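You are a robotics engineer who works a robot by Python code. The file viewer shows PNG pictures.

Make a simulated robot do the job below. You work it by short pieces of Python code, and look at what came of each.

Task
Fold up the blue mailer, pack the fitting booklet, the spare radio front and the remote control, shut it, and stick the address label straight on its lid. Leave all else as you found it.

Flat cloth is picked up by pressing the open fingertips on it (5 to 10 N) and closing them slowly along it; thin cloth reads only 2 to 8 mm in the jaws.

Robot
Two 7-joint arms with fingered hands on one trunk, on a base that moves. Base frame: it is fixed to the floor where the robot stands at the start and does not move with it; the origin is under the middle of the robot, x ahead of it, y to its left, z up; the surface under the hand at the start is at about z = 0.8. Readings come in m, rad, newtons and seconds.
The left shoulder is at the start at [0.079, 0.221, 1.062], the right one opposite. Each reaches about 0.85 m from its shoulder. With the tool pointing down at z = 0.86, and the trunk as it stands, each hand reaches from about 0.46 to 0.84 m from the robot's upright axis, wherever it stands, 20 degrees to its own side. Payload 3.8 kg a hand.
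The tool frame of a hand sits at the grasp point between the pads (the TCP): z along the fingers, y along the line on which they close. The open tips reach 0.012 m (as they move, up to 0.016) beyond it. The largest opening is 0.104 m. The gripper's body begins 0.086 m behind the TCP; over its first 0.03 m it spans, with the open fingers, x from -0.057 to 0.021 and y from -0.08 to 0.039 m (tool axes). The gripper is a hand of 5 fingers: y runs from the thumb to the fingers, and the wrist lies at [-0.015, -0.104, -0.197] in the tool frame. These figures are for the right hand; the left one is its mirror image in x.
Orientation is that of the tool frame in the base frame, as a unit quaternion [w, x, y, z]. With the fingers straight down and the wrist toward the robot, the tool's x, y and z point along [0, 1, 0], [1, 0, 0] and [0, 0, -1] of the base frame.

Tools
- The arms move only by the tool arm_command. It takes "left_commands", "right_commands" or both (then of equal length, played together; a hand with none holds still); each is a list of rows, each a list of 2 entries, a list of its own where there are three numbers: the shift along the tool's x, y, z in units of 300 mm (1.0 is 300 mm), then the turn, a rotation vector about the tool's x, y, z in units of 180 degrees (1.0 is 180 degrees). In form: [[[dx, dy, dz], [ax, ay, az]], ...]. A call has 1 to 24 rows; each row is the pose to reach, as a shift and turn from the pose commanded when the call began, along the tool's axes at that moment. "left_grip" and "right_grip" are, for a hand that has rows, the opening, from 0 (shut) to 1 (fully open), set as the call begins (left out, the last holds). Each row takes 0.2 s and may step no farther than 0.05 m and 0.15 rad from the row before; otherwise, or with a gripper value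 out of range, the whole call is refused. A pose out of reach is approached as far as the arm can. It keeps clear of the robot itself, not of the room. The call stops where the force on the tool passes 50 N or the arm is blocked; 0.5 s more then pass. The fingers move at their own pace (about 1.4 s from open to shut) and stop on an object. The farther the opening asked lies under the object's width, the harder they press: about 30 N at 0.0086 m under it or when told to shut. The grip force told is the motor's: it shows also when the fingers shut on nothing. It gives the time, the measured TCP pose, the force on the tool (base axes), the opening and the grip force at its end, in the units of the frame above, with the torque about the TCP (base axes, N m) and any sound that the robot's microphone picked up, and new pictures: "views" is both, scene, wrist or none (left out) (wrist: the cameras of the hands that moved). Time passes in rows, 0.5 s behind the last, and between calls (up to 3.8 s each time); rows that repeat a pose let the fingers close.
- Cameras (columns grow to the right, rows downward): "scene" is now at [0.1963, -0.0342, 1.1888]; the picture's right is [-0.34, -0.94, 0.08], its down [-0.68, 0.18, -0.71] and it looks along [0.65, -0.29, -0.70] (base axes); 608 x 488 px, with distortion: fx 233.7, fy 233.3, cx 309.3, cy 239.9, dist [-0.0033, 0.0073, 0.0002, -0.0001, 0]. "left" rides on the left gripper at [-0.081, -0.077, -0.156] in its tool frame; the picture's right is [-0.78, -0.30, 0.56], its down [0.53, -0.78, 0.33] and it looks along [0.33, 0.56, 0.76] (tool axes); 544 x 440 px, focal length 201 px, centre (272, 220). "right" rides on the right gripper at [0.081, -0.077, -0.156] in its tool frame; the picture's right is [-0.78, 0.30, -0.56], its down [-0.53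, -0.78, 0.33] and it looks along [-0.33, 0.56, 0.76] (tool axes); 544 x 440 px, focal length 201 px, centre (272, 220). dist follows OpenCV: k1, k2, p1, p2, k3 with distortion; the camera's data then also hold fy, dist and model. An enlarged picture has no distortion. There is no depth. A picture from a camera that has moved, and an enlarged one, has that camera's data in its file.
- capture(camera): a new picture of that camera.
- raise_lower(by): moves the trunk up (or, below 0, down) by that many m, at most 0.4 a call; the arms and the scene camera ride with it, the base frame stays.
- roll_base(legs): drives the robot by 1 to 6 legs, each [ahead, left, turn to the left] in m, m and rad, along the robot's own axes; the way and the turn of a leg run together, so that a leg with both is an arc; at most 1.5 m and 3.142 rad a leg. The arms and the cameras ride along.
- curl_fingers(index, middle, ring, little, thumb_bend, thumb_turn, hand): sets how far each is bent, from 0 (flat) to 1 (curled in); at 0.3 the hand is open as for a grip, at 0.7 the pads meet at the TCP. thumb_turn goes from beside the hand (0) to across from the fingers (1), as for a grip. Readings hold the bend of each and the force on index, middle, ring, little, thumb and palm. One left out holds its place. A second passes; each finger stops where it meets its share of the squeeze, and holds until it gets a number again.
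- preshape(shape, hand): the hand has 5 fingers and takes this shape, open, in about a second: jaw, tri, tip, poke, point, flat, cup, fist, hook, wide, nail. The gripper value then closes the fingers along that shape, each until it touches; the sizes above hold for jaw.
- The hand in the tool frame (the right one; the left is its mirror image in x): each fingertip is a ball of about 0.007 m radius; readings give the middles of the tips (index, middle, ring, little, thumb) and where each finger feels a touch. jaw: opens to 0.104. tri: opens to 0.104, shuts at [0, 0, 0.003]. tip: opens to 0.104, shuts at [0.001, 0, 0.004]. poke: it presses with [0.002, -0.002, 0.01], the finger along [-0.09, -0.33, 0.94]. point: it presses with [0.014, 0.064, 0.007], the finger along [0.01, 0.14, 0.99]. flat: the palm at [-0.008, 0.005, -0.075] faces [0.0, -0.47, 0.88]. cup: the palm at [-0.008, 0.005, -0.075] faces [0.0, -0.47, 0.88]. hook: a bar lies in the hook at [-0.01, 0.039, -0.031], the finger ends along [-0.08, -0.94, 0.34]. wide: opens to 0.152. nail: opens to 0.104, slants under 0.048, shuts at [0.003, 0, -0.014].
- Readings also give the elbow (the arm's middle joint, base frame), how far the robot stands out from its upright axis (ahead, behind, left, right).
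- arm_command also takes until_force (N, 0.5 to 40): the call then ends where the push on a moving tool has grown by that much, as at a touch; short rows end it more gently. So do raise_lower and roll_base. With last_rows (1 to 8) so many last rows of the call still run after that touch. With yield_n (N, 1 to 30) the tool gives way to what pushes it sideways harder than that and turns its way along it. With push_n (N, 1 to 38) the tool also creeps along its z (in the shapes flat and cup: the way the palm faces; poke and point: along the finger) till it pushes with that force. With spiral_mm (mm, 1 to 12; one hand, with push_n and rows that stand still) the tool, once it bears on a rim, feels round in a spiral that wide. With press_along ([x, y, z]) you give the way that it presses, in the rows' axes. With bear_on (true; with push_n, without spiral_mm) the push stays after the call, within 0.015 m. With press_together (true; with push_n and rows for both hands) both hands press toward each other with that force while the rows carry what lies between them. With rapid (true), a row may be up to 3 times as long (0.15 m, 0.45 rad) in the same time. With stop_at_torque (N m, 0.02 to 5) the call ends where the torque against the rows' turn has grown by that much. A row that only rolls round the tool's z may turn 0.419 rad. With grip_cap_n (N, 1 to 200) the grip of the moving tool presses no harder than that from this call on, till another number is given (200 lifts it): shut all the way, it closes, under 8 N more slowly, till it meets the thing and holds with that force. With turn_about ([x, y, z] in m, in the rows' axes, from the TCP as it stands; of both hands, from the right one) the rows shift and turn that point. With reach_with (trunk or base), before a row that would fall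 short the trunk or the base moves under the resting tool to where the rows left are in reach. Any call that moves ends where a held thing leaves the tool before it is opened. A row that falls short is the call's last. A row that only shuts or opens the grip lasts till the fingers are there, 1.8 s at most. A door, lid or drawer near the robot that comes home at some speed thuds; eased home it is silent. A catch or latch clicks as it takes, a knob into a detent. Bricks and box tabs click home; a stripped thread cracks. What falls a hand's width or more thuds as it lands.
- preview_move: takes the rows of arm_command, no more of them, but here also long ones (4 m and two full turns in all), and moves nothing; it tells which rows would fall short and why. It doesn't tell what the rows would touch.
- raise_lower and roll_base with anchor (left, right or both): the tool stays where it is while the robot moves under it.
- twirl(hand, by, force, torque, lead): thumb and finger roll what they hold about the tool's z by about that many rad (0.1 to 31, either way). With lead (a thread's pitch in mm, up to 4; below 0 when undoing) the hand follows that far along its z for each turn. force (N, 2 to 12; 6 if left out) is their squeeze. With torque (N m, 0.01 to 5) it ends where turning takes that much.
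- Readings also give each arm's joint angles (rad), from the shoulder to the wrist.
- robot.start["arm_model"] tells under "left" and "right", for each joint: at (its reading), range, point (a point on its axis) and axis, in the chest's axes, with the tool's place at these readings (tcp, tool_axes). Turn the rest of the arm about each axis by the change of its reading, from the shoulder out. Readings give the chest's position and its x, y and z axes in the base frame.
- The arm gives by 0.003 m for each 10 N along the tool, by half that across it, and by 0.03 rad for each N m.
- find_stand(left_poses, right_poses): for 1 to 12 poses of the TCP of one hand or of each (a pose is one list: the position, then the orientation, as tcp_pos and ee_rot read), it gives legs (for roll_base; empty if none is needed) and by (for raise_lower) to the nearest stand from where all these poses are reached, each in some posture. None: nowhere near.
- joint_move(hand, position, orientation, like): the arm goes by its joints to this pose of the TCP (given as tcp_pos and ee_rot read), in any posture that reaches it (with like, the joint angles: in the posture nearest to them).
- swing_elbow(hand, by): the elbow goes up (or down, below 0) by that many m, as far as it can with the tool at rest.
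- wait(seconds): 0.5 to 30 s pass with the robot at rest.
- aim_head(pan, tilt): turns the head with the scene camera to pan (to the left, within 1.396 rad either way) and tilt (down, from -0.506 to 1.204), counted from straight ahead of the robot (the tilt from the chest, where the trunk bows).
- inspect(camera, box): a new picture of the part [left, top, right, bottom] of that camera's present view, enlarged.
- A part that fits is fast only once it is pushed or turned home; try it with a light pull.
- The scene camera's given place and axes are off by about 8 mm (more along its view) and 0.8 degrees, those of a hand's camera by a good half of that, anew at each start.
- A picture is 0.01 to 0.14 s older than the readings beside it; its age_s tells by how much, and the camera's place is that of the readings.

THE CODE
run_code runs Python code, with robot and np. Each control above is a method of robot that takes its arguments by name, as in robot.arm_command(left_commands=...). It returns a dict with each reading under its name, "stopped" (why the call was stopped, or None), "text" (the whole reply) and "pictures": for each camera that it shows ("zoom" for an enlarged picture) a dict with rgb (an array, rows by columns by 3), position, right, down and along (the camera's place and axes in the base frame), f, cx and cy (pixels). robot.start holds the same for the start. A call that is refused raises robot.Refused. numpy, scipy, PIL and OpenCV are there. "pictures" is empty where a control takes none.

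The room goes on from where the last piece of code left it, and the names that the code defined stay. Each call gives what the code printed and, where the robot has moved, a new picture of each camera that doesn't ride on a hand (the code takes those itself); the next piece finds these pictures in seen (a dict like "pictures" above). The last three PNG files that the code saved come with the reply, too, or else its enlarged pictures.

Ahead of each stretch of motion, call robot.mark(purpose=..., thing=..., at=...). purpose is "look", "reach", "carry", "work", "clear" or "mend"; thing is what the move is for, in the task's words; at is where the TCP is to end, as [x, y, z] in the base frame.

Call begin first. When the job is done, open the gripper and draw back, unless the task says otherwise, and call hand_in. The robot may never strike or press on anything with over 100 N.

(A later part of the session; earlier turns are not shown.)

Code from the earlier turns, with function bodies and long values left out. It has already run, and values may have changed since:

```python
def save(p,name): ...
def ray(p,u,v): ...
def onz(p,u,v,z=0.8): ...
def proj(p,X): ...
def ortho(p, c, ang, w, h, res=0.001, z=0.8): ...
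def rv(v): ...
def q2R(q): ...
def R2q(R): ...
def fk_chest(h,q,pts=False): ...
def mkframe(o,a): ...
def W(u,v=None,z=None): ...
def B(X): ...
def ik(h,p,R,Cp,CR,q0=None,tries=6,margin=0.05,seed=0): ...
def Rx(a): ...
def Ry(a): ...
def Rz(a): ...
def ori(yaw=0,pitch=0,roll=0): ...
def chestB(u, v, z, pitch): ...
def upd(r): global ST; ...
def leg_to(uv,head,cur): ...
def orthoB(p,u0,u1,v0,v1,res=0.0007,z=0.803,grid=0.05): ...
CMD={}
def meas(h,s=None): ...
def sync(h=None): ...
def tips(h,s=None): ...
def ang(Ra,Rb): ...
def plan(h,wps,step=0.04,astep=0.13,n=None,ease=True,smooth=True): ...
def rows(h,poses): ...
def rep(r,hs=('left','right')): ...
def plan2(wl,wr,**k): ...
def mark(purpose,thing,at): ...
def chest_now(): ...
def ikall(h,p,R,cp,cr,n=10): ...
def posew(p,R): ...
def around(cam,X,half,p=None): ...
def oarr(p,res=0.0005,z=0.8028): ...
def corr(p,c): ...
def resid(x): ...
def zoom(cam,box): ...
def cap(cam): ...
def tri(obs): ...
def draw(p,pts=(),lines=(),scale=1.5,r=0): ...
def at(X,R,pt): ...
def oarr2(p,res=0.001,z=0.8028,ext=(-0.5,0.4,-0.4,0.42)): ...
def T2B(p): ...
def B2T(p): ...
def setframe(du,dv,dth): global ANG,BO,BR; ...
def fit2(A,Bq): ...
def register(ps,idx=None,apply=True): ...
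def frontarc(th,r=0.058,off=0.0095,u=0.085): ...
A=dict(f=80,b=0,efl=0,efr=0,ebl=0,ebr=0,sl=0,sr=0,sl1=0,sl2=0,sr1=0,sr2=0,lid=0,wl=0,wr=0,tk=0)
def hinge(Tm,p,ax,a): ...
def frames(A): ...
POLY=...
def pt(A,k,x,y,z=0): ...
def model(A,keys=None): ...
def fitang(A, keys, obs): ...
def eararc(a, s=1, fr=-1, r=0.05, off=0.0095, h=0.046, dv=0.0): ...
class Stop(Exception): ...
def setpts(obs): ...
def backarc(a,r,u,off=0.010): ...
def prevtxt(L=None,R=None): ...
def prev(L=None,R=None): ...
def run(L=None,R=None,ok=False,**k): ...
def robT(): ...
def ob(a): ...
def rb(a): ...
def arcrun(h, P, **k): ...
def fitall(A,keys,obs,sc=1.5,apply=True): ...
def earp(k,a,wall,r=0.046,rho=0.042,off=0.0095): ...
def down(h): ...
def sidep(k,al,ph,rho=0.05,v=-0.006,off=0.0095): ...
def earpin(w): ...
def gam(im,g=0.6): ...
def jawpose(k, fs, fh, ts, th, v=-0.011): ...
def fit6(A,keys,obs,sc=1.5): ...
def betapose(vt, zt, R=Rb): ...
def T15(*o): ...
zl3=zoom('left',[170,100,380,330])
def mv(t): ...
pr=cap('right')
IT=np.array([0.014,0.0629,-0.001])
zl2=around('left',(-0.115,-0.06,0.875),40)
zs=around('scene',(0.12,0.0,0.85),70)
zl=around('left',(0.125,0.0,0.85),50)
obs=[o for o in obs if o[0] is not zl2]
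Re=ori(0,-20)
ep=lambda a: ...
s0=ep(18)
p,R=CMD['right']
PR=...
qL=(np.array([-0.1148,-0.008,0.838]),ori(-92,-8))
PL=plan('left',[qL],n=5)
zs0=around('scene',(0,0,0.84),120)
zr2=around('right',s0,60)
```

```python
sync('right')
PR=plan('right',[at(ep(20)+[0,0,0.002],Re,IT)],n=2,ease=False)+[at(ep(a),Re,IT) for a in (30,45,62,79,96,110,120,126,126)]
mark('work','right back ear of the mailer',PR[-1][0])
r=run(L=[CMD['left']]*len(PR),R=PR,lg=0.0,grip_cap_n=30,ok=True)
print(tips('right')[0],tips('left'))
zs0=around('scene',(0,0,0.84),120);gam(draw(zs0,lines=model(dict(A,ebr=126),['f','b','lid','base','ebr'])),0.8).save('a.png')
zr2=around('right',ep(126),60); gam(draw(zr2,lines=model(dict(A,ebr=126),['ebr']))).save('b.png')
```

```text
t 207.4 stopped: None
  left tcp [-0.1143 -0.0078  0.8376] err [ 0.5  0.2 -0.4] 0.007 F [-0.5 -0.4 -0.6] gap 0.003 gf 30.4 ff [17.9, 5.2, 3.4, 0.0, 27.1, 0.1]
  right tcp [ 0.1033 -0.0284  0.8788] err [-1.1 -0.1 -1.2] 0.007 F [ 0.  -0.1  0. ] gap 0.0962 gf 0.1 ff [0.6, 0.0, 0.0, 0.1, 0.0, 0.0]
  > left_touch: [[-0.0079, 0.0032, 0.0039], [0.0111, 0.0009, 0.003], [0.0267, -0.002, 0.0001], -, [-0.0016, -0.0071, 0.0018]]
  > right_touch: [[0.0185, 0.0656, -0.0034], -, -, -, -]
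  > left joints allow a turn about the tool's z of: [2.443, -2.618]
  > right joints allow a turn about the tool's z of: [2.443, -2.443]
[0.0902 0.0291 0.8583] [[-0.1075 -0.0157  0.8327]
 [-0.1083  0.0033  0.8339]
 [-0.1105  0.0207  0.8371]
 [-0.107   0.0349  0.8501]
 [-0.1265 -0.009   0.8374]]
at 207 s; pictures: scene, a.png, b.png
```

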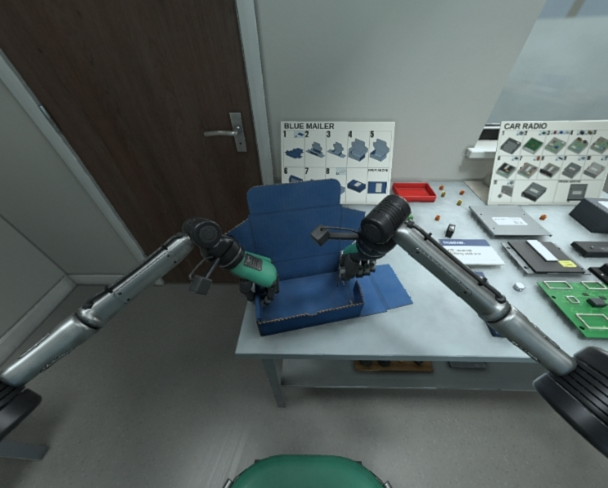

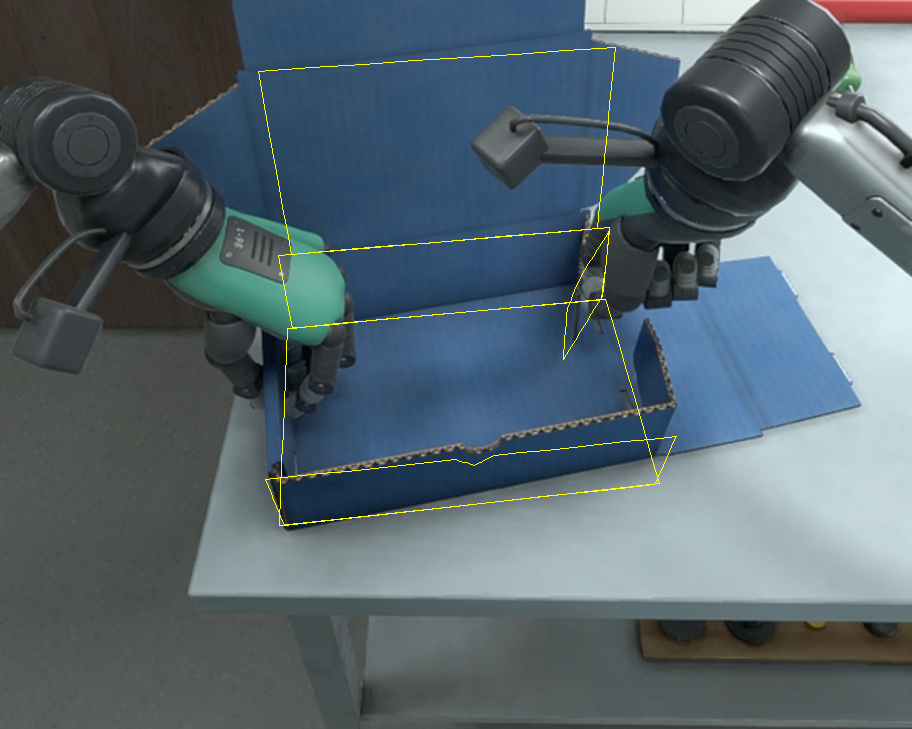

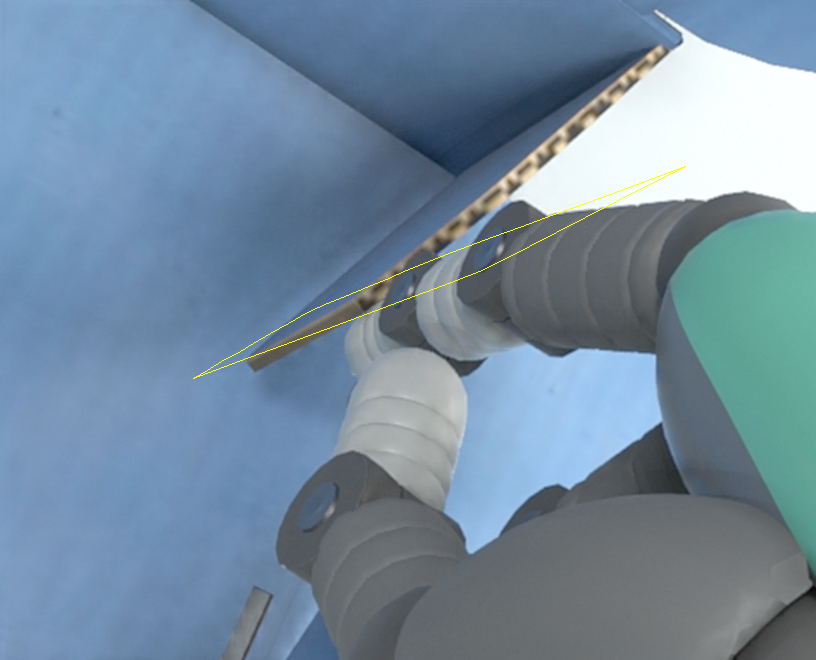

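```python
A['ebr']=112
obs=[(zs0,674,405,'f',115,-144.5),(zs0,480,451,'f',0,-134),(zs0,275,481,'f',-115,-144.5),(zs0,287,527,'base',-118,-75),(zs0,762,436,'sr',189,-75),(zs0,860,404,'sr2',265,-68),(zs0,768,257,'sr2',265,68),(zs0,648,320,'efr',184.5,-127),
(zr2,667,47,'ebr',115,142),(zr2,366,302,'ebr',165,139),(zr2,254,368,'ebr',184.5,127)]
x,a,ln=fit6(A,['f','b','efr','ebr'],obs)
fitall(A,['f','b','efr','ebr'],obs)
print(tips('right')[0],meas('left'))
```

```text
u v yaw z rx ry [-3.1  7.7  5.4  1.6 -0.   0.1] {'f': 83.6, 'b': 102.9, 'efr': 80.5, 'ebr': 120.7} res mm [ 0.1  0.2  0.4 -0.6 -0.4  0.3 -0.7  1.8 -1.4 -0.5  0.   0.8  0.6 -0.3 -0.  -1.4 -5.  17.5  2.2  0.2  0.8 -1.4]
[-2.8  8.7  5.3] {'f': 83.6, 'b': 103.1, 'efr': 80.4, 'ebr': 120.6} res mm [-0.2  0.3  0.4 -0.6  0.   0.3 -0.2  1.5 -1.7 -0.4 -0.3  0.9  0.5 -0.  -0.  -1.1 -5.5 17.8  2.1  0.2  0.8 -1.5]
box in table frame [-0.1373 -0.0505] 12.382637171255139
[0.0944 0.0117 0.8583] (array([-0.1125, -0.0061,  0.8376]), array([[ 0.1246,  0.9834, -0.1317],
       [ 0.9922, -0.1235,  0.016 ],
       [-0.0005, -0.1327, -0.9912]]))
at 207 s; pictures: none, as the robot has not moved
```

```python
A.update(b=84,ebr=105)
obs=obs[:8]+[(zr2,667,47,'ebr',115,142),(zr2,366,302,'ebr',184.5,127),(zr2,254,368,'ebr',184.5,80),(zr2,455,175,'base',114,73)]
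fitall(A,['f','b','efr','ebr'],obs)
print(tips('right')[0])
gam(draw(zr2,lines=model(A,['ebr','base']))).save('b.png')
```

```text
[-0.4 -1.2  0.2] {'f': 84.5, 'b': 85.3, 'efr': 79.9, 'ebr': 113.9} res mm [-0.4 -0.1  0.3 -0.4 -0.1  0.7 -0.2  3.1 -1.6 -0.1 -0.5  1.  -0.1  0.1 -0.  -0.7  2.   0.3  0.   0.4  0.3 -0.9  2.6  0.6]
box in table frame [-0.1375 -0.0517] 12.618494054415057
[0.0949 0.0125 0.8583]
at 207 s; pictures: b.png
```

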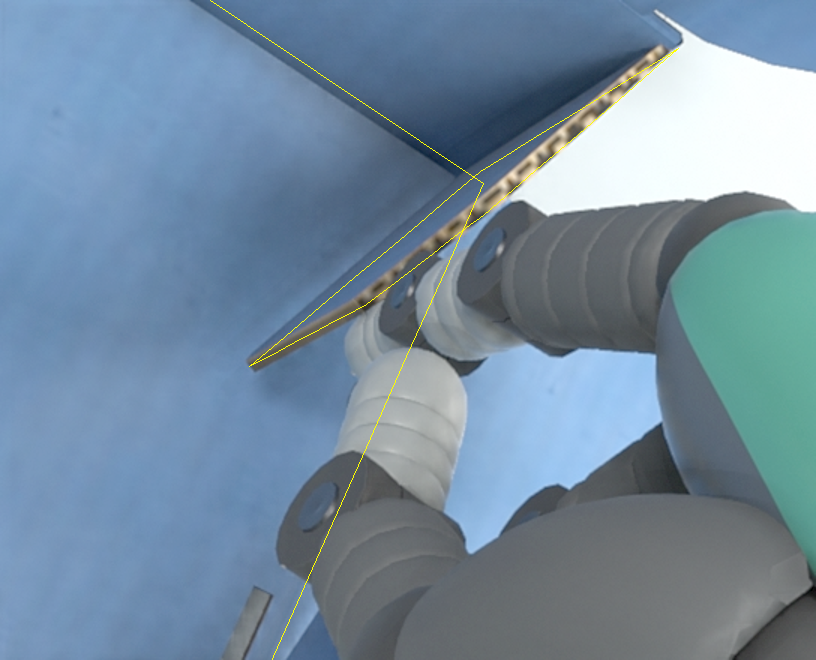

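```python
Re=CMD['right'][1]
ep=lambda a,r=0.056:earp('ebr',a,A['b'],r=r,rho=0.053,off=0.0088)
PR=[at(ep(a,r_),Re,IT) for a,r_ in ((119,0.062),(125,0.057),(129,0.056),(129,0.056),(118,0.056),(100,0.056),(84,0.056),(70,0.056))]
mark('work','right back ear of the mailer',PR[2][0])
r=run(R=PR,ok=True)
zs=around('scene',(0.12,0.0,0.85),70);gam(draw(zs,lines=model(dict(A,ebr=85),['ebr','efr','base'])),0.8).save('a.png')
zr2=around('right',ep(90),70); gam(draw(zr2,lines=model(dict(A,ebr=85),['ebr','base']))).save('b.png')
```

```text
t 209.4 stopped: None
  left tcp [-0.1119 -0.0046  0.8376] err [ 0.8  0.1 -0.4] 0.007 F [-0.2  0.2 -0.8] gap 0.003 gf 29.7 ff [18.3, 5.5, 2.9, 0.0, 26.9, 0.1]
  right tcp [ 0.1519 -0.0301  0.8798] err [1.3 1.5 1. ] 0.006 F [ 0.6  1.  -0.3] gap 0.0 gf 0.0 ff [0.1, 0.0, 0.0, 0.1, 0.1, 0.1]
  > left_touch: [[-0.0052, 0.0044, 0.0034], [0.0094, 0.0014, 0.0037], [0.027, -0.0031, -0.0003], -, [-0.0002, -0.0066, 0.0016]]
  > right joints allow a turn about the tool's z of: [2.269, -2.094]
at 209 s; pictures: scene, a.png, b.png
```

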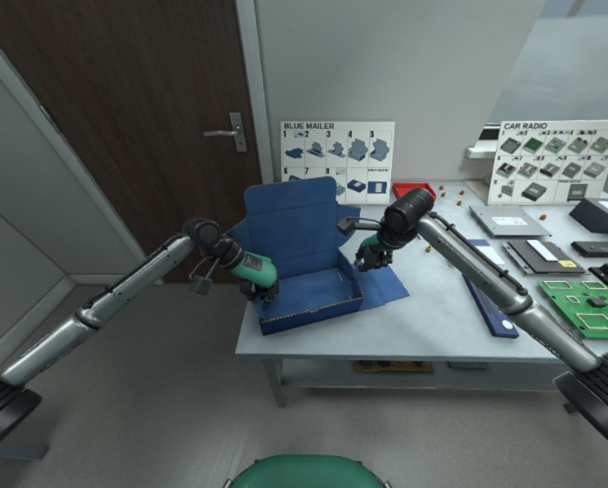

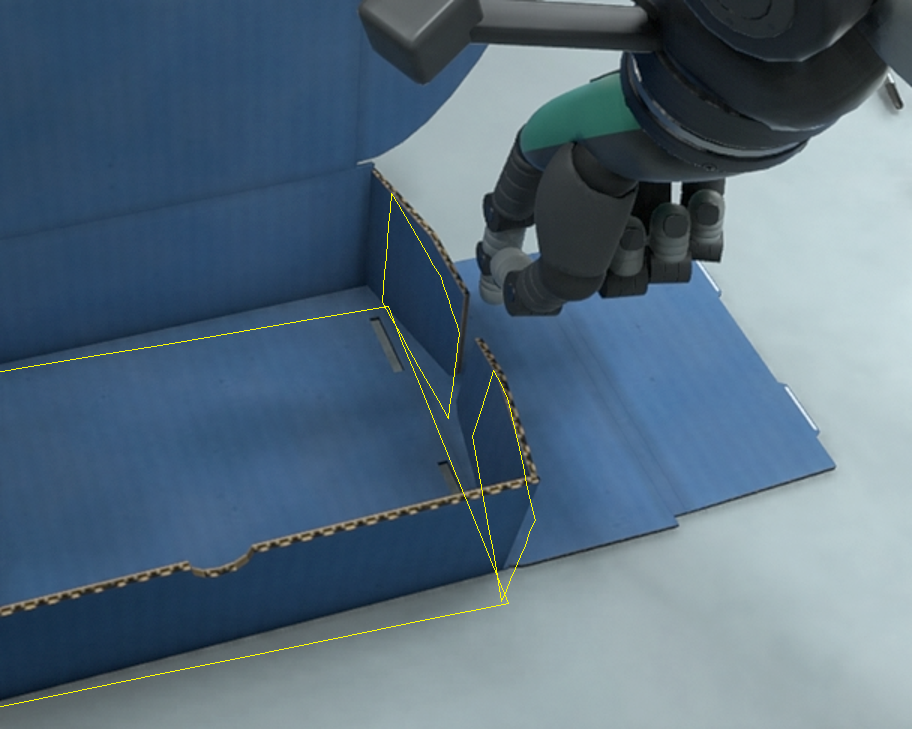

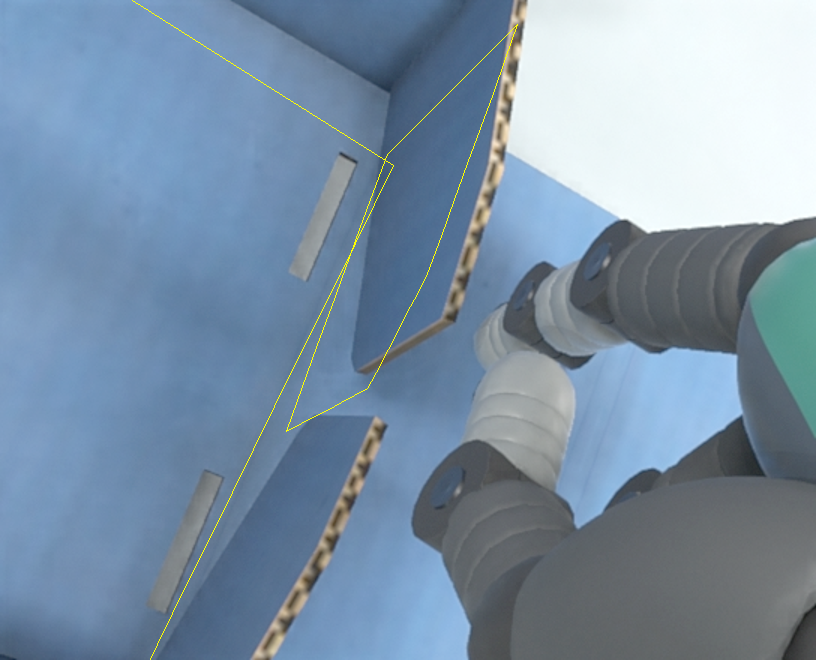

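```python
A.update(ebr=78)
obs=[(zs,537,481,'f',115,-144.5),(zs,219,573,'f',0,-134),(zs,678,526,'sr',189,-75),(zs,835,468,'sr2',265,-68),(zs,480,340,'efr',184.5,-127),(zs,374,170,'ebr',115,142),(zs,466,292,'ebr',184.5,127),
(zr2,451,320,'ebr',184.5,127),(zr2,380,421,'efr',184.5,-127),(zr2,389,92,'base',114,73)]
fitall(A,['f','b','efr','ebr'],obs)
print(tips('right')[0],meas('left'))
Re=ori(-5,-20)
eb=lambda a,r=0.054:earp('ebr',a,A['b'],r=r,rho=0.053,off=0.0088)
ef=lambda a,r=0.054:earp('efr',a,A['f'],r=r,rho=0.053,off=0.0088)
PR=plan('right',[at(eb(72),Re,IT)],n=2,ease=False)+[at(eb(a),Re,IT) for a in (85,103,119,130,130,118,98,78)]
PR+=[at((0.141,0.0,0.859),Re,IT)]+[at(ef(a),Re,IT) for a in (72,86,103,119,130,130,118,98,76)]
mark('work','right ears of the mailer',PR[-1][0])
pL,RL=CMD['left']
r=run(L=[(pL+[0,0,-0.004],RL),(pL+[0,0,-0.007],RL)],R=PR,ok=True)
zs=around('scene',(0.12,0.0,0.85),70);gam(draw(zs,lines=model(dict(A,ebr=88,efr=88),['ebr','efr','base'])),0.8).save('a.png')
zr2=around('right',(0.12,0,0.85),70); gam(draw(zr2,lines=model(dict(A,ebr=88,efr=88),['ebr','efr','base']))).save('b.png')
```

```text
[1.2 7.6 3.3] {'f': 83.9, 'b': 83.7, 'efr': 82.2, 'ebr': 78.2} res mm [ 0.  -0.2  0.2 -0.2 -1.2 -0.1  0.  -0.2 -1.   0.  -0.8 -0.7 -0.4  0.3  0.3  0.5  0.3  1.6  0.3  2.4]
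box in table frame [-0.138 -0.044] 15.914908543575695
[0.1442 0.0135 0.8582] (array([-0.1137, -0.0057,  0.8376]), array([[ 0.1855,  0.974 , -0.1305],
       [ 0.9827, -0.1839,  0.0241],
       [-0.0005, -0.1327, -0.9912]]))
t 213.8 stopped: None
  left tcp [-0.1138 -0.0057  0.8364] err [0.7 0.  5.4] 0.012 F [-2.1 -1.7 12.7] gap 0.0025 gf 29.4 ff [19.5, 6.2, 3.3, 0.0, 32.2, 0.1]
  right tcp [ 0.1452 -0.0928  0.8807] err [-0.2 -2.8  0.7] 0.006 F [-0.  -0.9  0. ] gap 0.0 gf 0.1 ff [0.1, 0.0, 0.0, 0.0, 0.0, 0.0]
  > left_touch: [[-0.0051, 0.0037, 0.004], [0.0089, 0.0013, 0.0039], [0.0258, -0.0036, -0.0001], -, [-0.0001, -0.0073, 0.0015]]
  > left joints allow a turn about the tool's z of: [2.443, -2.618]
  > right joints allow a turn about the tool's z of: [2.618, -3.316]
at 214 s; pictures: scene, a.png, b.png
```

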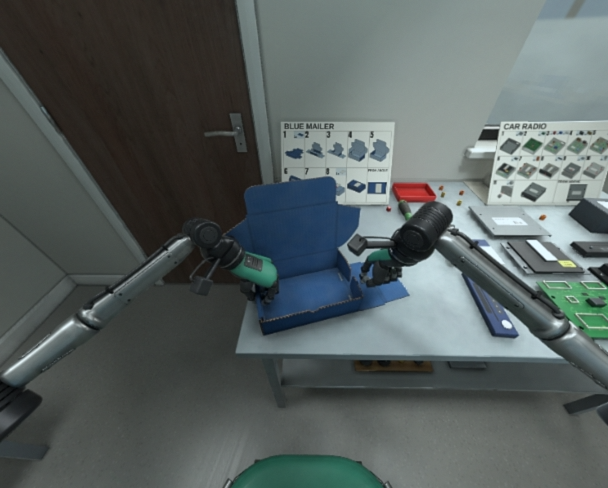

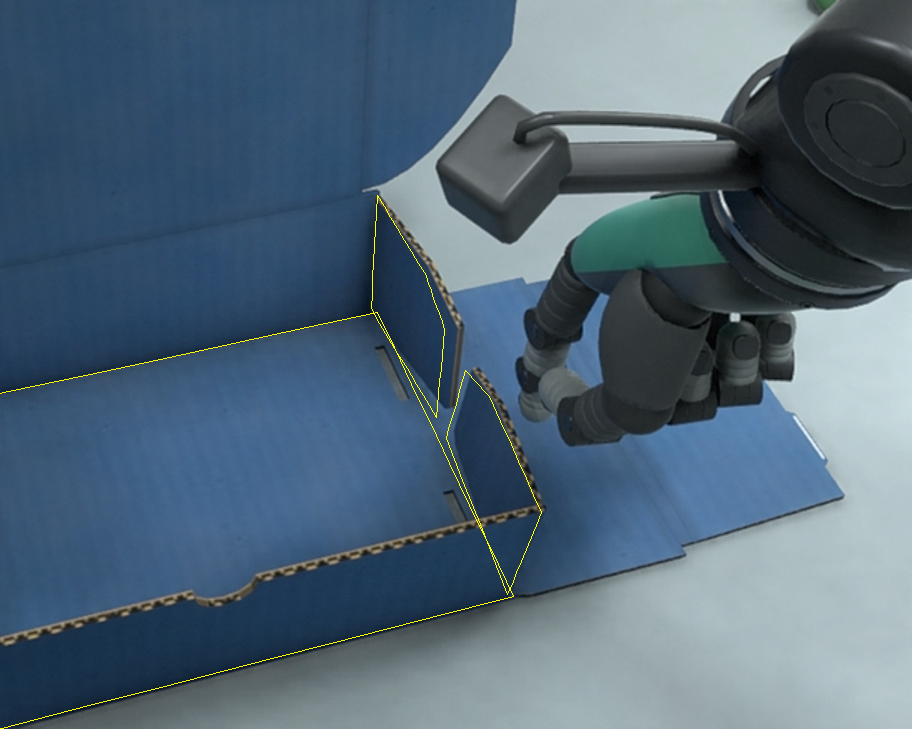

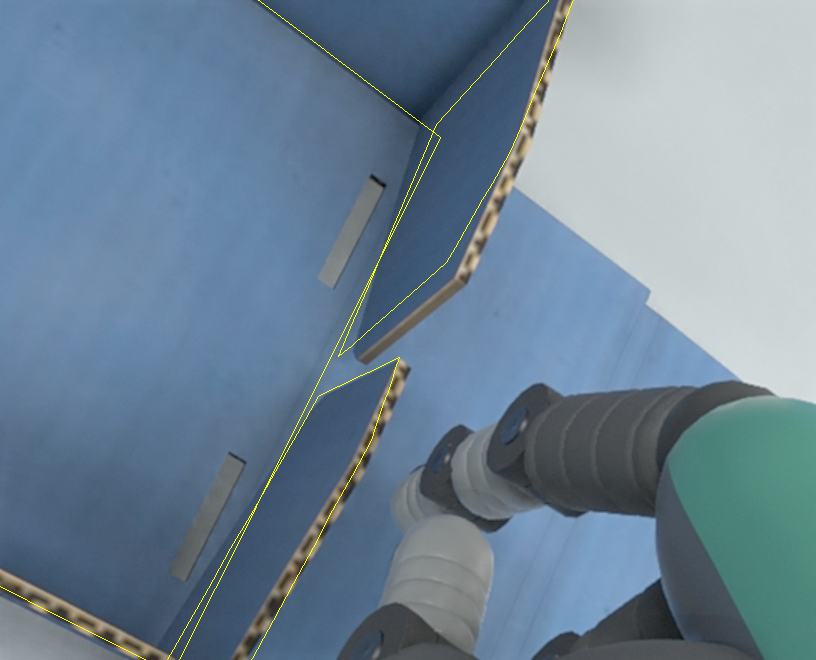

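```python
pL,RL=CMD['left'];piv=np.array([-0.1138,-0.0057,0.8364])
dy=-14.0
My=Rz(dy)
def NB(X): return piv+My@(np.array(X,float)-piv)   # point of the turned box frame
def Lpose(t,tilt,hand):
    M=Rz(dy*t); e=np.array([-0.1194,-0.0057,0.80])
    p=e+Ry(-tilt)@(piv-e)
    return piv+M@(p-piv)+[0,0,0.0005], M@Ry(-hand)@RL
print(Ry(-10)@[1,0,0])
Rr=My@ori(90,42)
qR=at(NB((0.295,-0.02,0.852)),Rr,IT)
p,R=CMD['right']
PR=plan('right',[at((0.16,-0.035,0.895),ori(5,-12),IT),at(NB((0.27,-0.02,0.915)),My@ori(60,20),IT),at(NB((0.305,-0.02,0.885)),My@ori(85,37),IT),qR])
n=len(PR);print(n)
PL=[]
for i in range(n):
    t=np.clip((i-4)/(n-5),0,1);t=t*t*(3-2*t)
    PL.append(Lpose(t,14*t,20*t))
print(prevtxt(PL,PR))
mark('work','right side wall of the mailer',qR[0])
r=run(L=PL,R=PR,ok=True)
zs0=around('scene',(0.05,0,0.86),130);gam(draw(zs0),0.8).save('a.png')
pr=cap('right');gam(draw(pr),0.8).save('b.png')
zl3=zoom('left',[170,100,380,330]);gam(draw(zl3),0.8).save('c.png')
```

```text
[0.9848 0.     0.1736]
15
right hand would fall short: row 15 (row 15: joint 6 at its end (1 is at the shoulder); short by 0.015 m and 0.035 rad; the last pose is in reach with the trunk moved by -0.1 m; with reach_with the robot looks for a place from which the rows are in reach)
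Traceback (most recent call last):
  File "code125", line 21, in <module>
    r=run(L=PL,R=PR,ok=True)
  File "code49", line 12, in run
    if 'every row is in reach' not in t and 'reach_with' not in k: raise Stop('preview: '+t)
                                                                   ^^^^^^^^^^^^^^^^^^^^^^^^^
Stop: preview: right hand would fall short: row 15 (row 15: joint 6 at its end (1 is at the shoulder); short by 0.015 m and 0.035 rad; the last pose is in reach with the trunk moved by -0.1 m; with reach_with the robot looks for a place from which the rows are in reach)
at 214 s; pictures: scene
```

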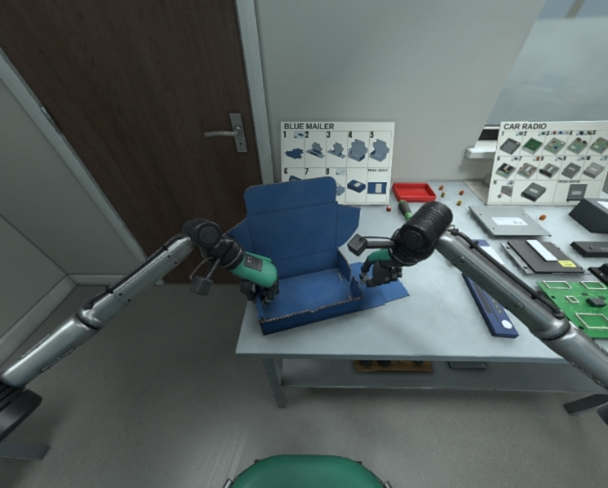

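```python
Rr=My@ori(70,42)
qR=at(NB((0.29,-0.035,0.858)),Rr,IT)
PR=plan('right',[at((0.16,-0.035,0.895),ori(5,-12),IT),at(NB((0.265,-0.03,0.915)),My@ori(50,20),IT),at(NB((0.30,-0.038,0.885)),My@ori(66,37),IT),qR])
n=len(PR);print(n)
PL=[]
for i in range(n):
    t=np.clip((i-4)/(n-5),0,1);t=t*t*(3-2*t)
    PL.append(Lpose(t,14*t,20*t))
FMr=np.array([0,0.0585,0.003])
later=[at(NB((0.22,-0.012,0.862)),Rr,IT)]+[at(NB(sidep('sr',a_,ph)),My@ori(y_,pi),FMr) for a_,ph,y_,pi in ((55,20,78,42),(70,28,85,40),(86,36,90,37),(90,90,90,30))]
for z in ((52.6,61,-11,45),(39,37,-10,37)):
    (p_,R_),g=jawpose('r',*z);later.append((NB(p_),My@R_))
t=prevtxt(PL,PR+later);print(t)
if 'every row' in t:
    mark('work','right side wall of the mailer',qR[0])
    r=run(L=PL,R=PR,ok=True)
    zs0=around('scene',(0.05,0,0.86),130);gam(draw(zs0),0.8).save('a.png')
    pr=cap('right');gam(draw(pr),0.8).save('b.png')
    zl3=zoom('left',[170,100,380,330]);gam(draw(zl3),0.8).save('c.png')
```

```text
13
every row is in reach
t 217.0 stopped: None
  left tcp [-0.1224 -0.0029  0.838 ] err [0.1 0.6 0.8] 0.004 F [-1.   0.1  1.3] gap 0.0023 gf 29.7 ff [18.4, 5.5, 5.0, 2.2, 31.3, 0.0]
  right tcp [ 0.3177 -0.1455  0.8161] err [0.8 0.4 0.9] 0.004 F [-0.3 -0.2  0.4] gap 0.0 gf 0.0 ff [0.0, 0.0, 0.0, 0.0, 0.0, 0.1]
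  > left_touch: [[-0.0068, 0.0049, 0.0046], [0.0104, 0.0019, 0.0029], [0.0275, 0.0001, -0.0001], [0.0421, 0.0, -0.0129], [0.0018, -0.0059, 0.0023]]
  > left joints allow a turn about the tool's z of: [2.094, -2.967]
  > right joints allow a turn about the tool's z of: [1.396, -1.396]
at 217 s; pictures: scene, a.png, b.png, c.png
```

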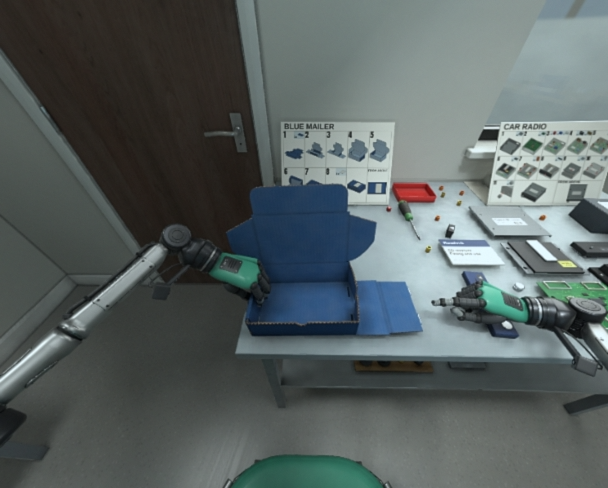

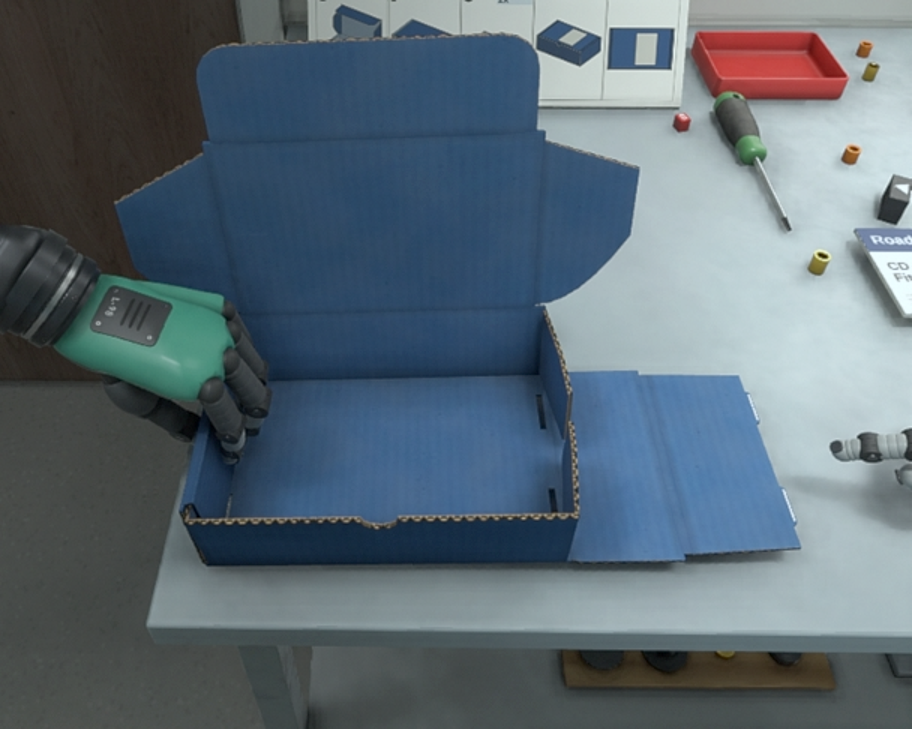

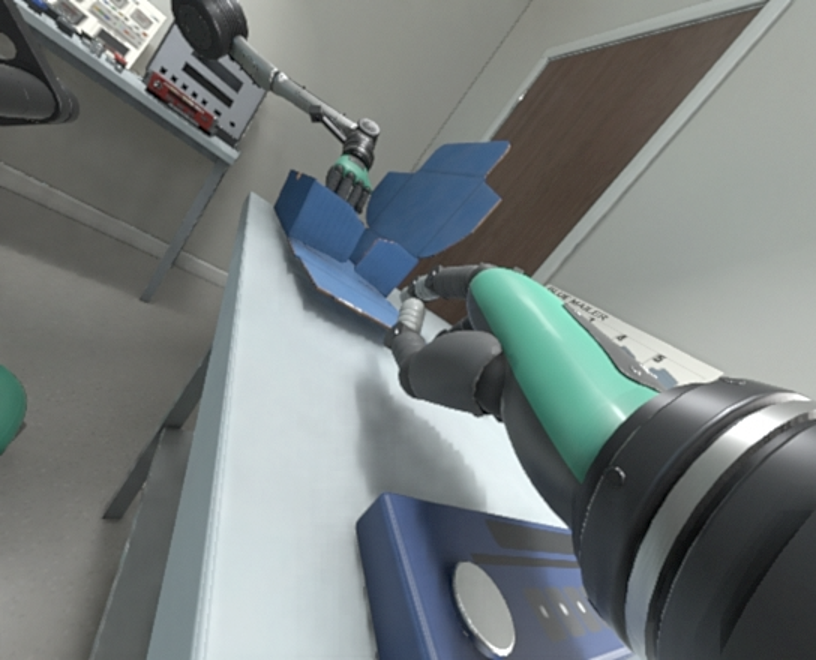

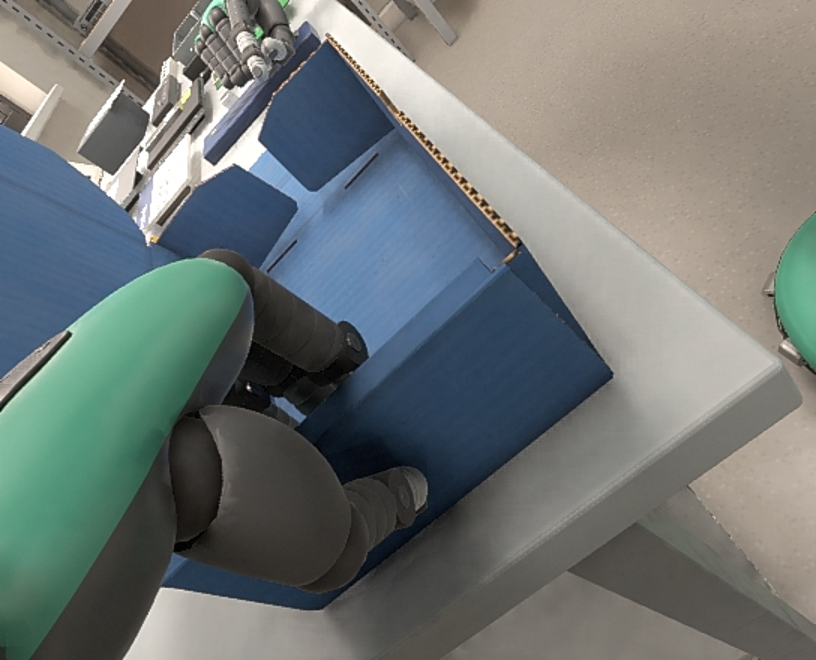

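```python
A.update(efr=85,ebr=83,f=84,b=84)
obs=[(zs0,578,516,'f',115,-144.5),(zs0,378,526,'f',0,-134),(zs0,187,522,'f',-115,-144.5),(zs0,206,565,'base',-118,-75),(zs0,684,560,'sr',189,-75),(zs0,801,548,'sr2',265,-68),(zs0,739,376,'sr2',265,68),(zs0,638,371,'sr',189,75),(zs0,639,168,'wr',168.5,259),(zs0,544,308,'ebr',115,142),
(zl3,612,375,'base',-118,-75),(zl3,322,610,'base',-118,75),(zl3,519,243,'f',-115,-144.5),(zl3,328,36,'f',115,-144.5),(zl3,259,139,'efr',184.5,-127),(zl3,237,166,'ebr',184.5,127),(pr,320,291,'sr2',265,-68),(pr,294,254,'sr',189,-75),(pr,291,170,'f',115,-144.5),(pr,509,142,'tk',97,348)]
obs=obs[:-1]
x,a,ln=fit6(A,['f','b','efr','ebr','sr'],obs)
gam(draw(pr,lines=ln),0.8).save('b.png')
```

```text
u v yaw z rx ry [ -8.4 -29.7 -16.1   6.7   0.1  -2.8] {'f': 83.6, 'b': 83.3, 'efr': 87.0, 'ebr': 86.9, 'sr': 0.6} res mm [-0.1  1.2  1.4  1.  -1.5  0.9  0.7  1.  -0.6  0.4  0.1  0.   0.2  0.1 -1.1  0.3 -0.3  0.9  0.7  0.8 -0.1 -0.2 -2.7  0.4 -0.3  0.4 -1.2 -2.  -1.8
  0.2 -2.9  0.4 -2.  -3.1  1.3  0.9 26.5  9.2]
at 217 s; pictures: b.png
```

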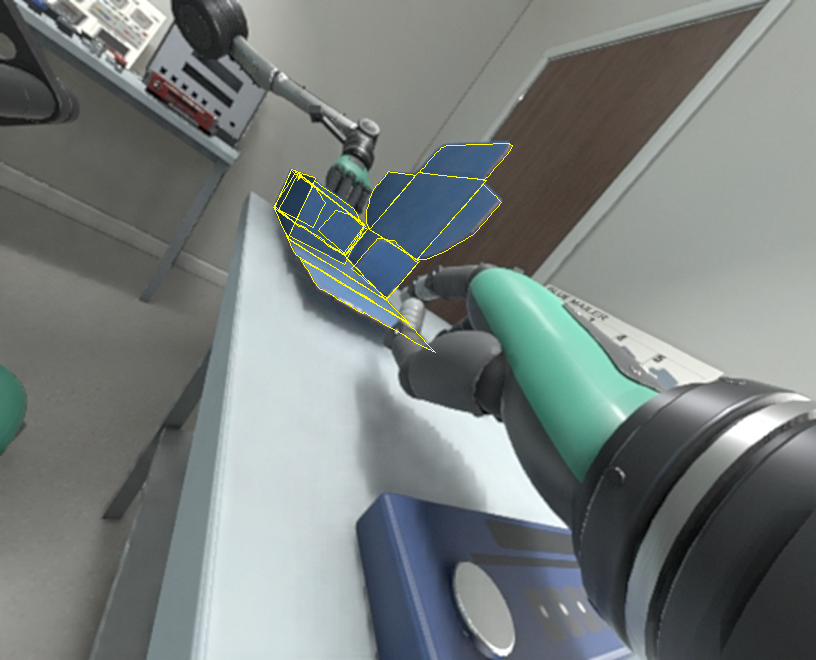

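```python
setframe(x[0]/1000,x[1]/1000,np.radians(x[2]));A.update(f=83.7,b=83.5,efr=87,ebr=87)
pL,RL=CMD['left'];print(pL,tips('right')[0])
e=np.array([-0.1194,pL[1],0.80])
PL=[(e+Ry(-11*t)@(pL-e)+[0,0,-0.0015*t],Ry(-13*t)@RL) for t in (0.2,0.5,0.8,1)]
mark('work','right side wall of the mailer',PL[-1][0])
r=run(L=PL,ok=True)
zs0=around('scene',(0.05,0,0.86),130);gam(draw(zs0),0.8).save('a.png')
zr2=around('right',(0.2,-0.02,0.87),90);gam(draw(zr2),0.8).save('b.png')
```

```text
box in table frame [-0.1379 -0.0749] -0.13904443139643868
[-0.1169 -0.0064  0.8372] [ 0.2976 -0.0194  0.8586]
t 218.2 stopped: None
  left tcp [-0.1229 -0.0061  0.8367] err [1.1 0.3 1.2] 0.006 F [-1.7 -0.8  4.5] gap 0.0023 gf 30.2 ff [18.4, 5.5, 5.0, 2.2, 31.4, 0.0]
  right tcp [ 0.346  -0.0215  0.8161] err [1.1 0.3 0.9] 0.005 F [-0.1  0.9 -0.3] gap 0.0 gf 0.0 ff [0.1, 0.1, 0.1, 0.0, 0.1, 0.1]
  > left_touch: [[-0.0074, 0.0049, 0.0042], [0.0107, 0.002, 0.0037], [0.0272, 0.0, 0.0001], [0.0419, -0.0001, -0.0136], [0.0018, -0.0066, 0.0025]]
  > left joints allow a turn about the tool's z of: [1.92, -3.142]
at 218 s; pictures: scene, a.png, b.png
```

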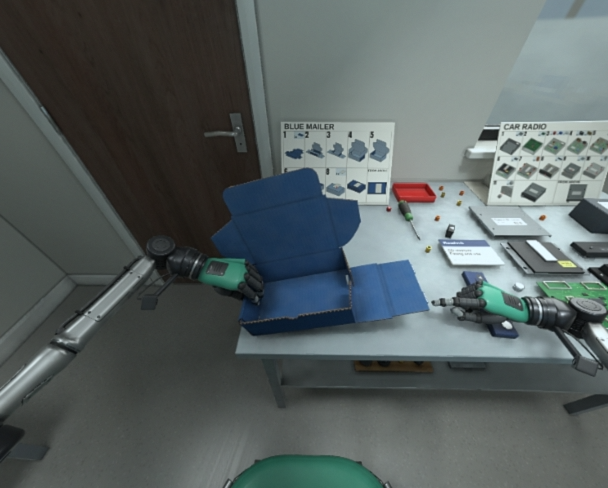

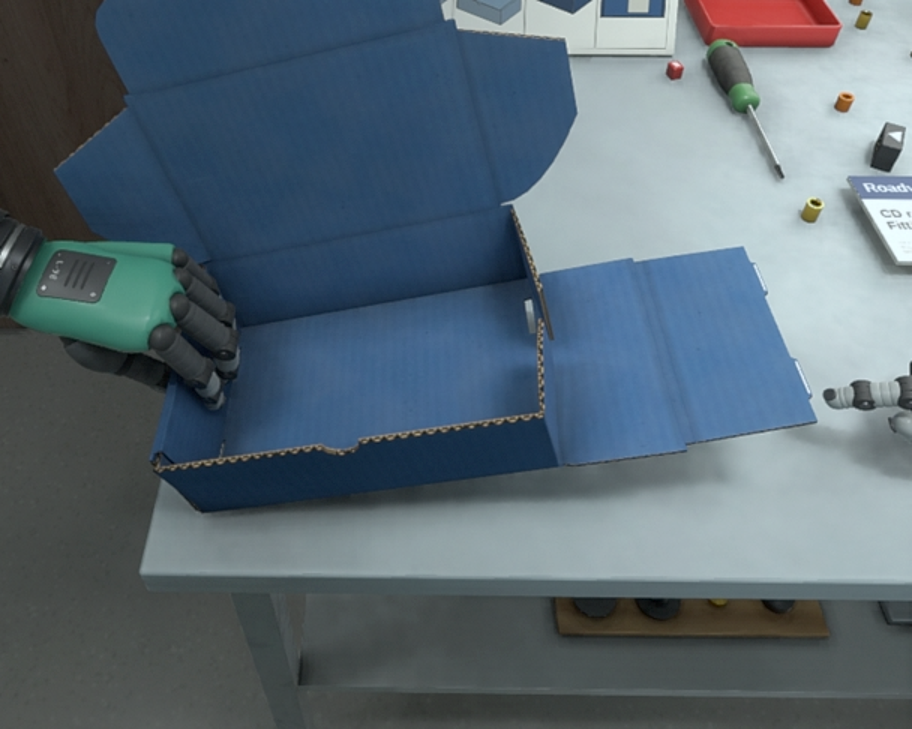

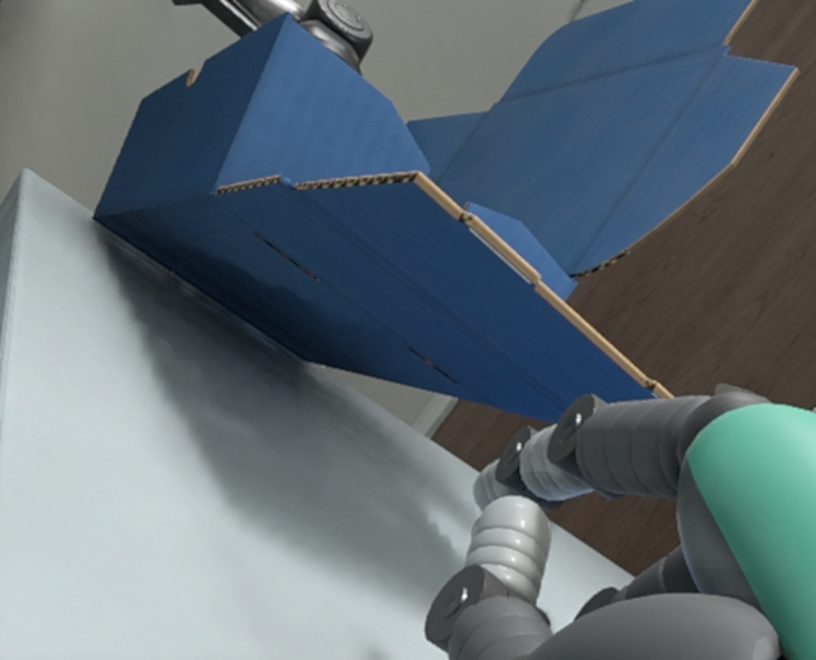

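```python
obs=[(zs0,542,414,'f',115,-144.5),(zs0,340,451,'f',0,-134),(zs0,158,469,'f',-115,-144.5),(zs0,202,512,'base',-118,-75),(zs0,686,450,'sr',189,-75),(zs0,816,422,'sr2',265,-68),(zs0,743,247,'sr2',265,68),(zs0,632,259,'sr',189,75),(zr2,415,176,'sr2',265,-68),(zr2,94,218,'base',-118,-75),(zr2,288,13,'f',115,-144.5)]
x,a,ln=fit6(A,['sr'],obs)
M=Rz(x[2])@Rx(x[4])@Ry(x[5]);t=np.array([x[0],x[1],x[3]])/1000
E=M@np.array([0.265,0,0])+[0,0,0.8]+t;Le=M@np.array([-0.118,0,0])+[0,0,0.8]+t;print('edge',E,'left edge',Le)
assert abs(x[2])<4 and E[2]>0.885 and abs(Le[0]+0.118)<0.006
setframe(Le[0]+0.118*np.cos(np.radians(x[2])),Le[1]+0.118*np.sin(np.radians(x[2])),np.radians(x[2]))
Rr=ori(72,42);qR=at((0.219,-0.008,0.863),Rr,IT)
mark('work','right side wall of the mailer',qR[0])
PR=plan('right',[qR],step=0.025)
pL,RL=CMD['left']
q1=(np.array([-0.115,-0.005,0.838]),ori(-95,-8))
PL=[(pL,RL)]*(len(PR)-1)+plan('left',[q1])
r=run(L=PL,R=PR,ok=True)
zs0=around('scene',(0.05,0,0.86),130);gam(draw(zs0),0.8).save('a.png')
zr2=around('right',(0.2,-0.02,0.87),90);gam(draw(zr2),0.8).save('b.png')
```

```text
u v yaw z rx ry [ -3.3   1.9   0.4  32.   -0.  -15.4] {'sr': -0.2} res mm [-0.3  0.9  2.9  0.2 -1.9  0.7  0.1  0.2 -1.1  0.3  0.4  0.1  0.5  0.6 -0.6  0.1  1.9  0.   2.2  0.3  2.7 -0.1]
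edge [0.2521 0.0038 0.9025] left edge [-0.1171  0.0011  0.8006]
box in table frame [-0.137 -0.073] 0.27563503852622756
t 220.6 stopped: None
  left tcp [-0.1148 -0.0053  0.8373] err [ 0.2 -0.3 -0.7] 0.009 F [0.3 1.  2.1] gap 0.0022 gf 30.2 ff [19.1, 6.1, 5.3, 0.1, 30.1, 0.0]
  right tcp [ 0.2685 -0.0101  0.8181] err [ 1.3 -1.1 -2.1] 0.005 F [ 0.4 -0.4 -1.1] gap 0.0 gf 0.1 ff [1.0, 0.0, 0.0, 0.0, 0.0, 0.1]
  > left_touch: [[-0.0061, 0.0023, 0.0036], [0.0112, 0.0002, 0.0034], [0.0269, -0.0012, 0.0013], -, [0.002, -0.0091, 0.0018]]
  > right_touch: [[0.0154, 0.0673, -0.0183], -, -, -, -]
  > left joints allow a turn about the tool's z of: [2.443, -2.967]
  > right joints allow a turn about the tool's z of: [1.222, -1.571]
at 221 s; pictures: scene, a.png, b.png
```

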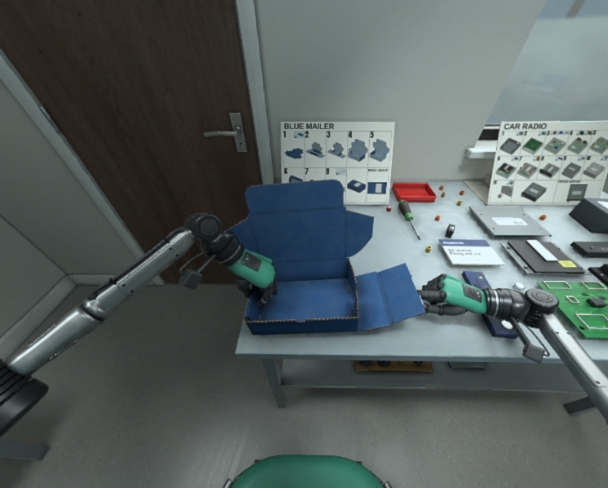

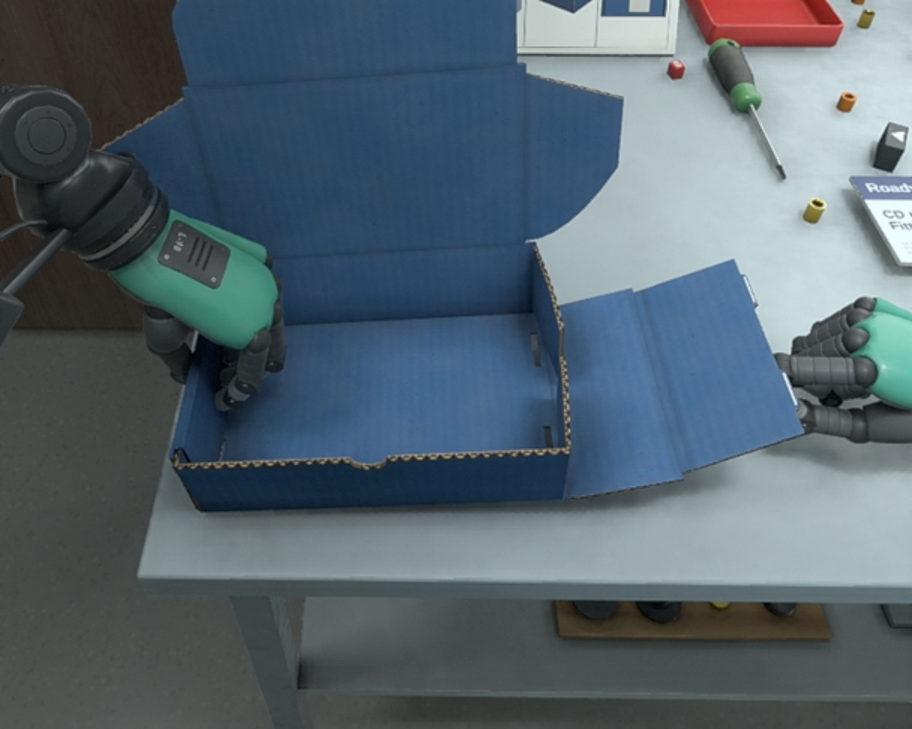

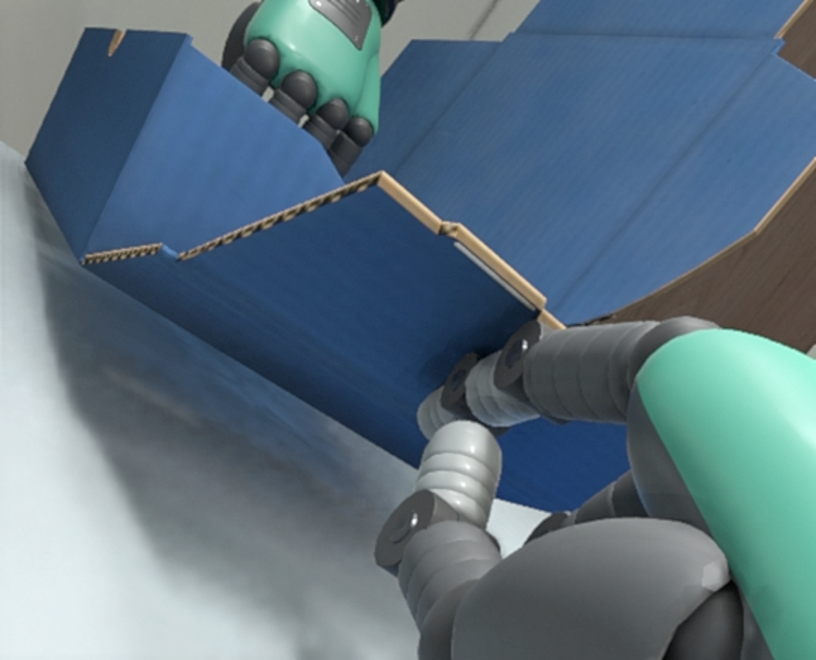

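```python
g=0.6;hw=(g*0.104+0.015)/2
RLh=ori(-91,-12)
qh=at((-0.132,-0.006,0.831),RLh,(0,-hw,0.003))
print(qh[0], qh[0]+RLh@[0,hw,0.003])
mark('work','base of the mailer',qh[0]-[0,0,0.005])
pL,RL=CMD['left']
PL=[(pL+(qh[0]+[0,0,0.008]-pL)*t,RLh if t>0.5 else ori(-93,-10)) for t in (0.1,0.4,0.7,1.0)]+[qh]
r=run(L=PL,lg=g,ok=True,quiet=True)
r=run(L=[CMD['left']]*6,push_n=20,bear_on=True,press_along=down('left'),ok=True);print(tips('left'))
zs0=around('scene',(0.05,0,0.86),130);gam(draw(zs0,lines=model(A,['base','f','b','efr','ebr'])),0.8).save('a.png')
```

```text
[-0.0935 -0.0067  0.8259] [-0.0563 -0.0073  0.8149]
t 224.1 stopped: None
  left tcp [-0.0899 -0.0063  0.8216] err [ 3.7  0.4 -4.3] 0.03 F [-2.4 -0.  19.6] gap 0.0619 gf 0.0 ff [18.6, 1.2, 0.0, 0.0, 0.0, 0.0]
  right tcp [ 0.268  -0.0104  0.8191] err [ 0.8 -1.5 -1.1] 0.004 F [ 1.5 -0.3 -0.3] gap 0.0 gf 0.1 ff [1.3, 0.0, 0.0, 0.0, 0.0, 0.0]
  > left_touch: [[-0.0098, 0.04, 0.0125], [0.0079, 0.0371, 0.012], -, -, -]
  > right_touch: [[0.0182, 0.0688, -0.0024], -, -, -, -]
  > left joints allow a turn about the tool's z of: [2.443, -2.793]
[[-0.0539 -0.013   0.8104]
 [-0.0533  0.0044  0.8103]
 [-0.052   0.0208  0.8136]
 [-0.0492  0.0348  0.8255]
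 [-0.1286 -0.0052  0.8259]]
at 224 s; pictures: scene, a.png
```

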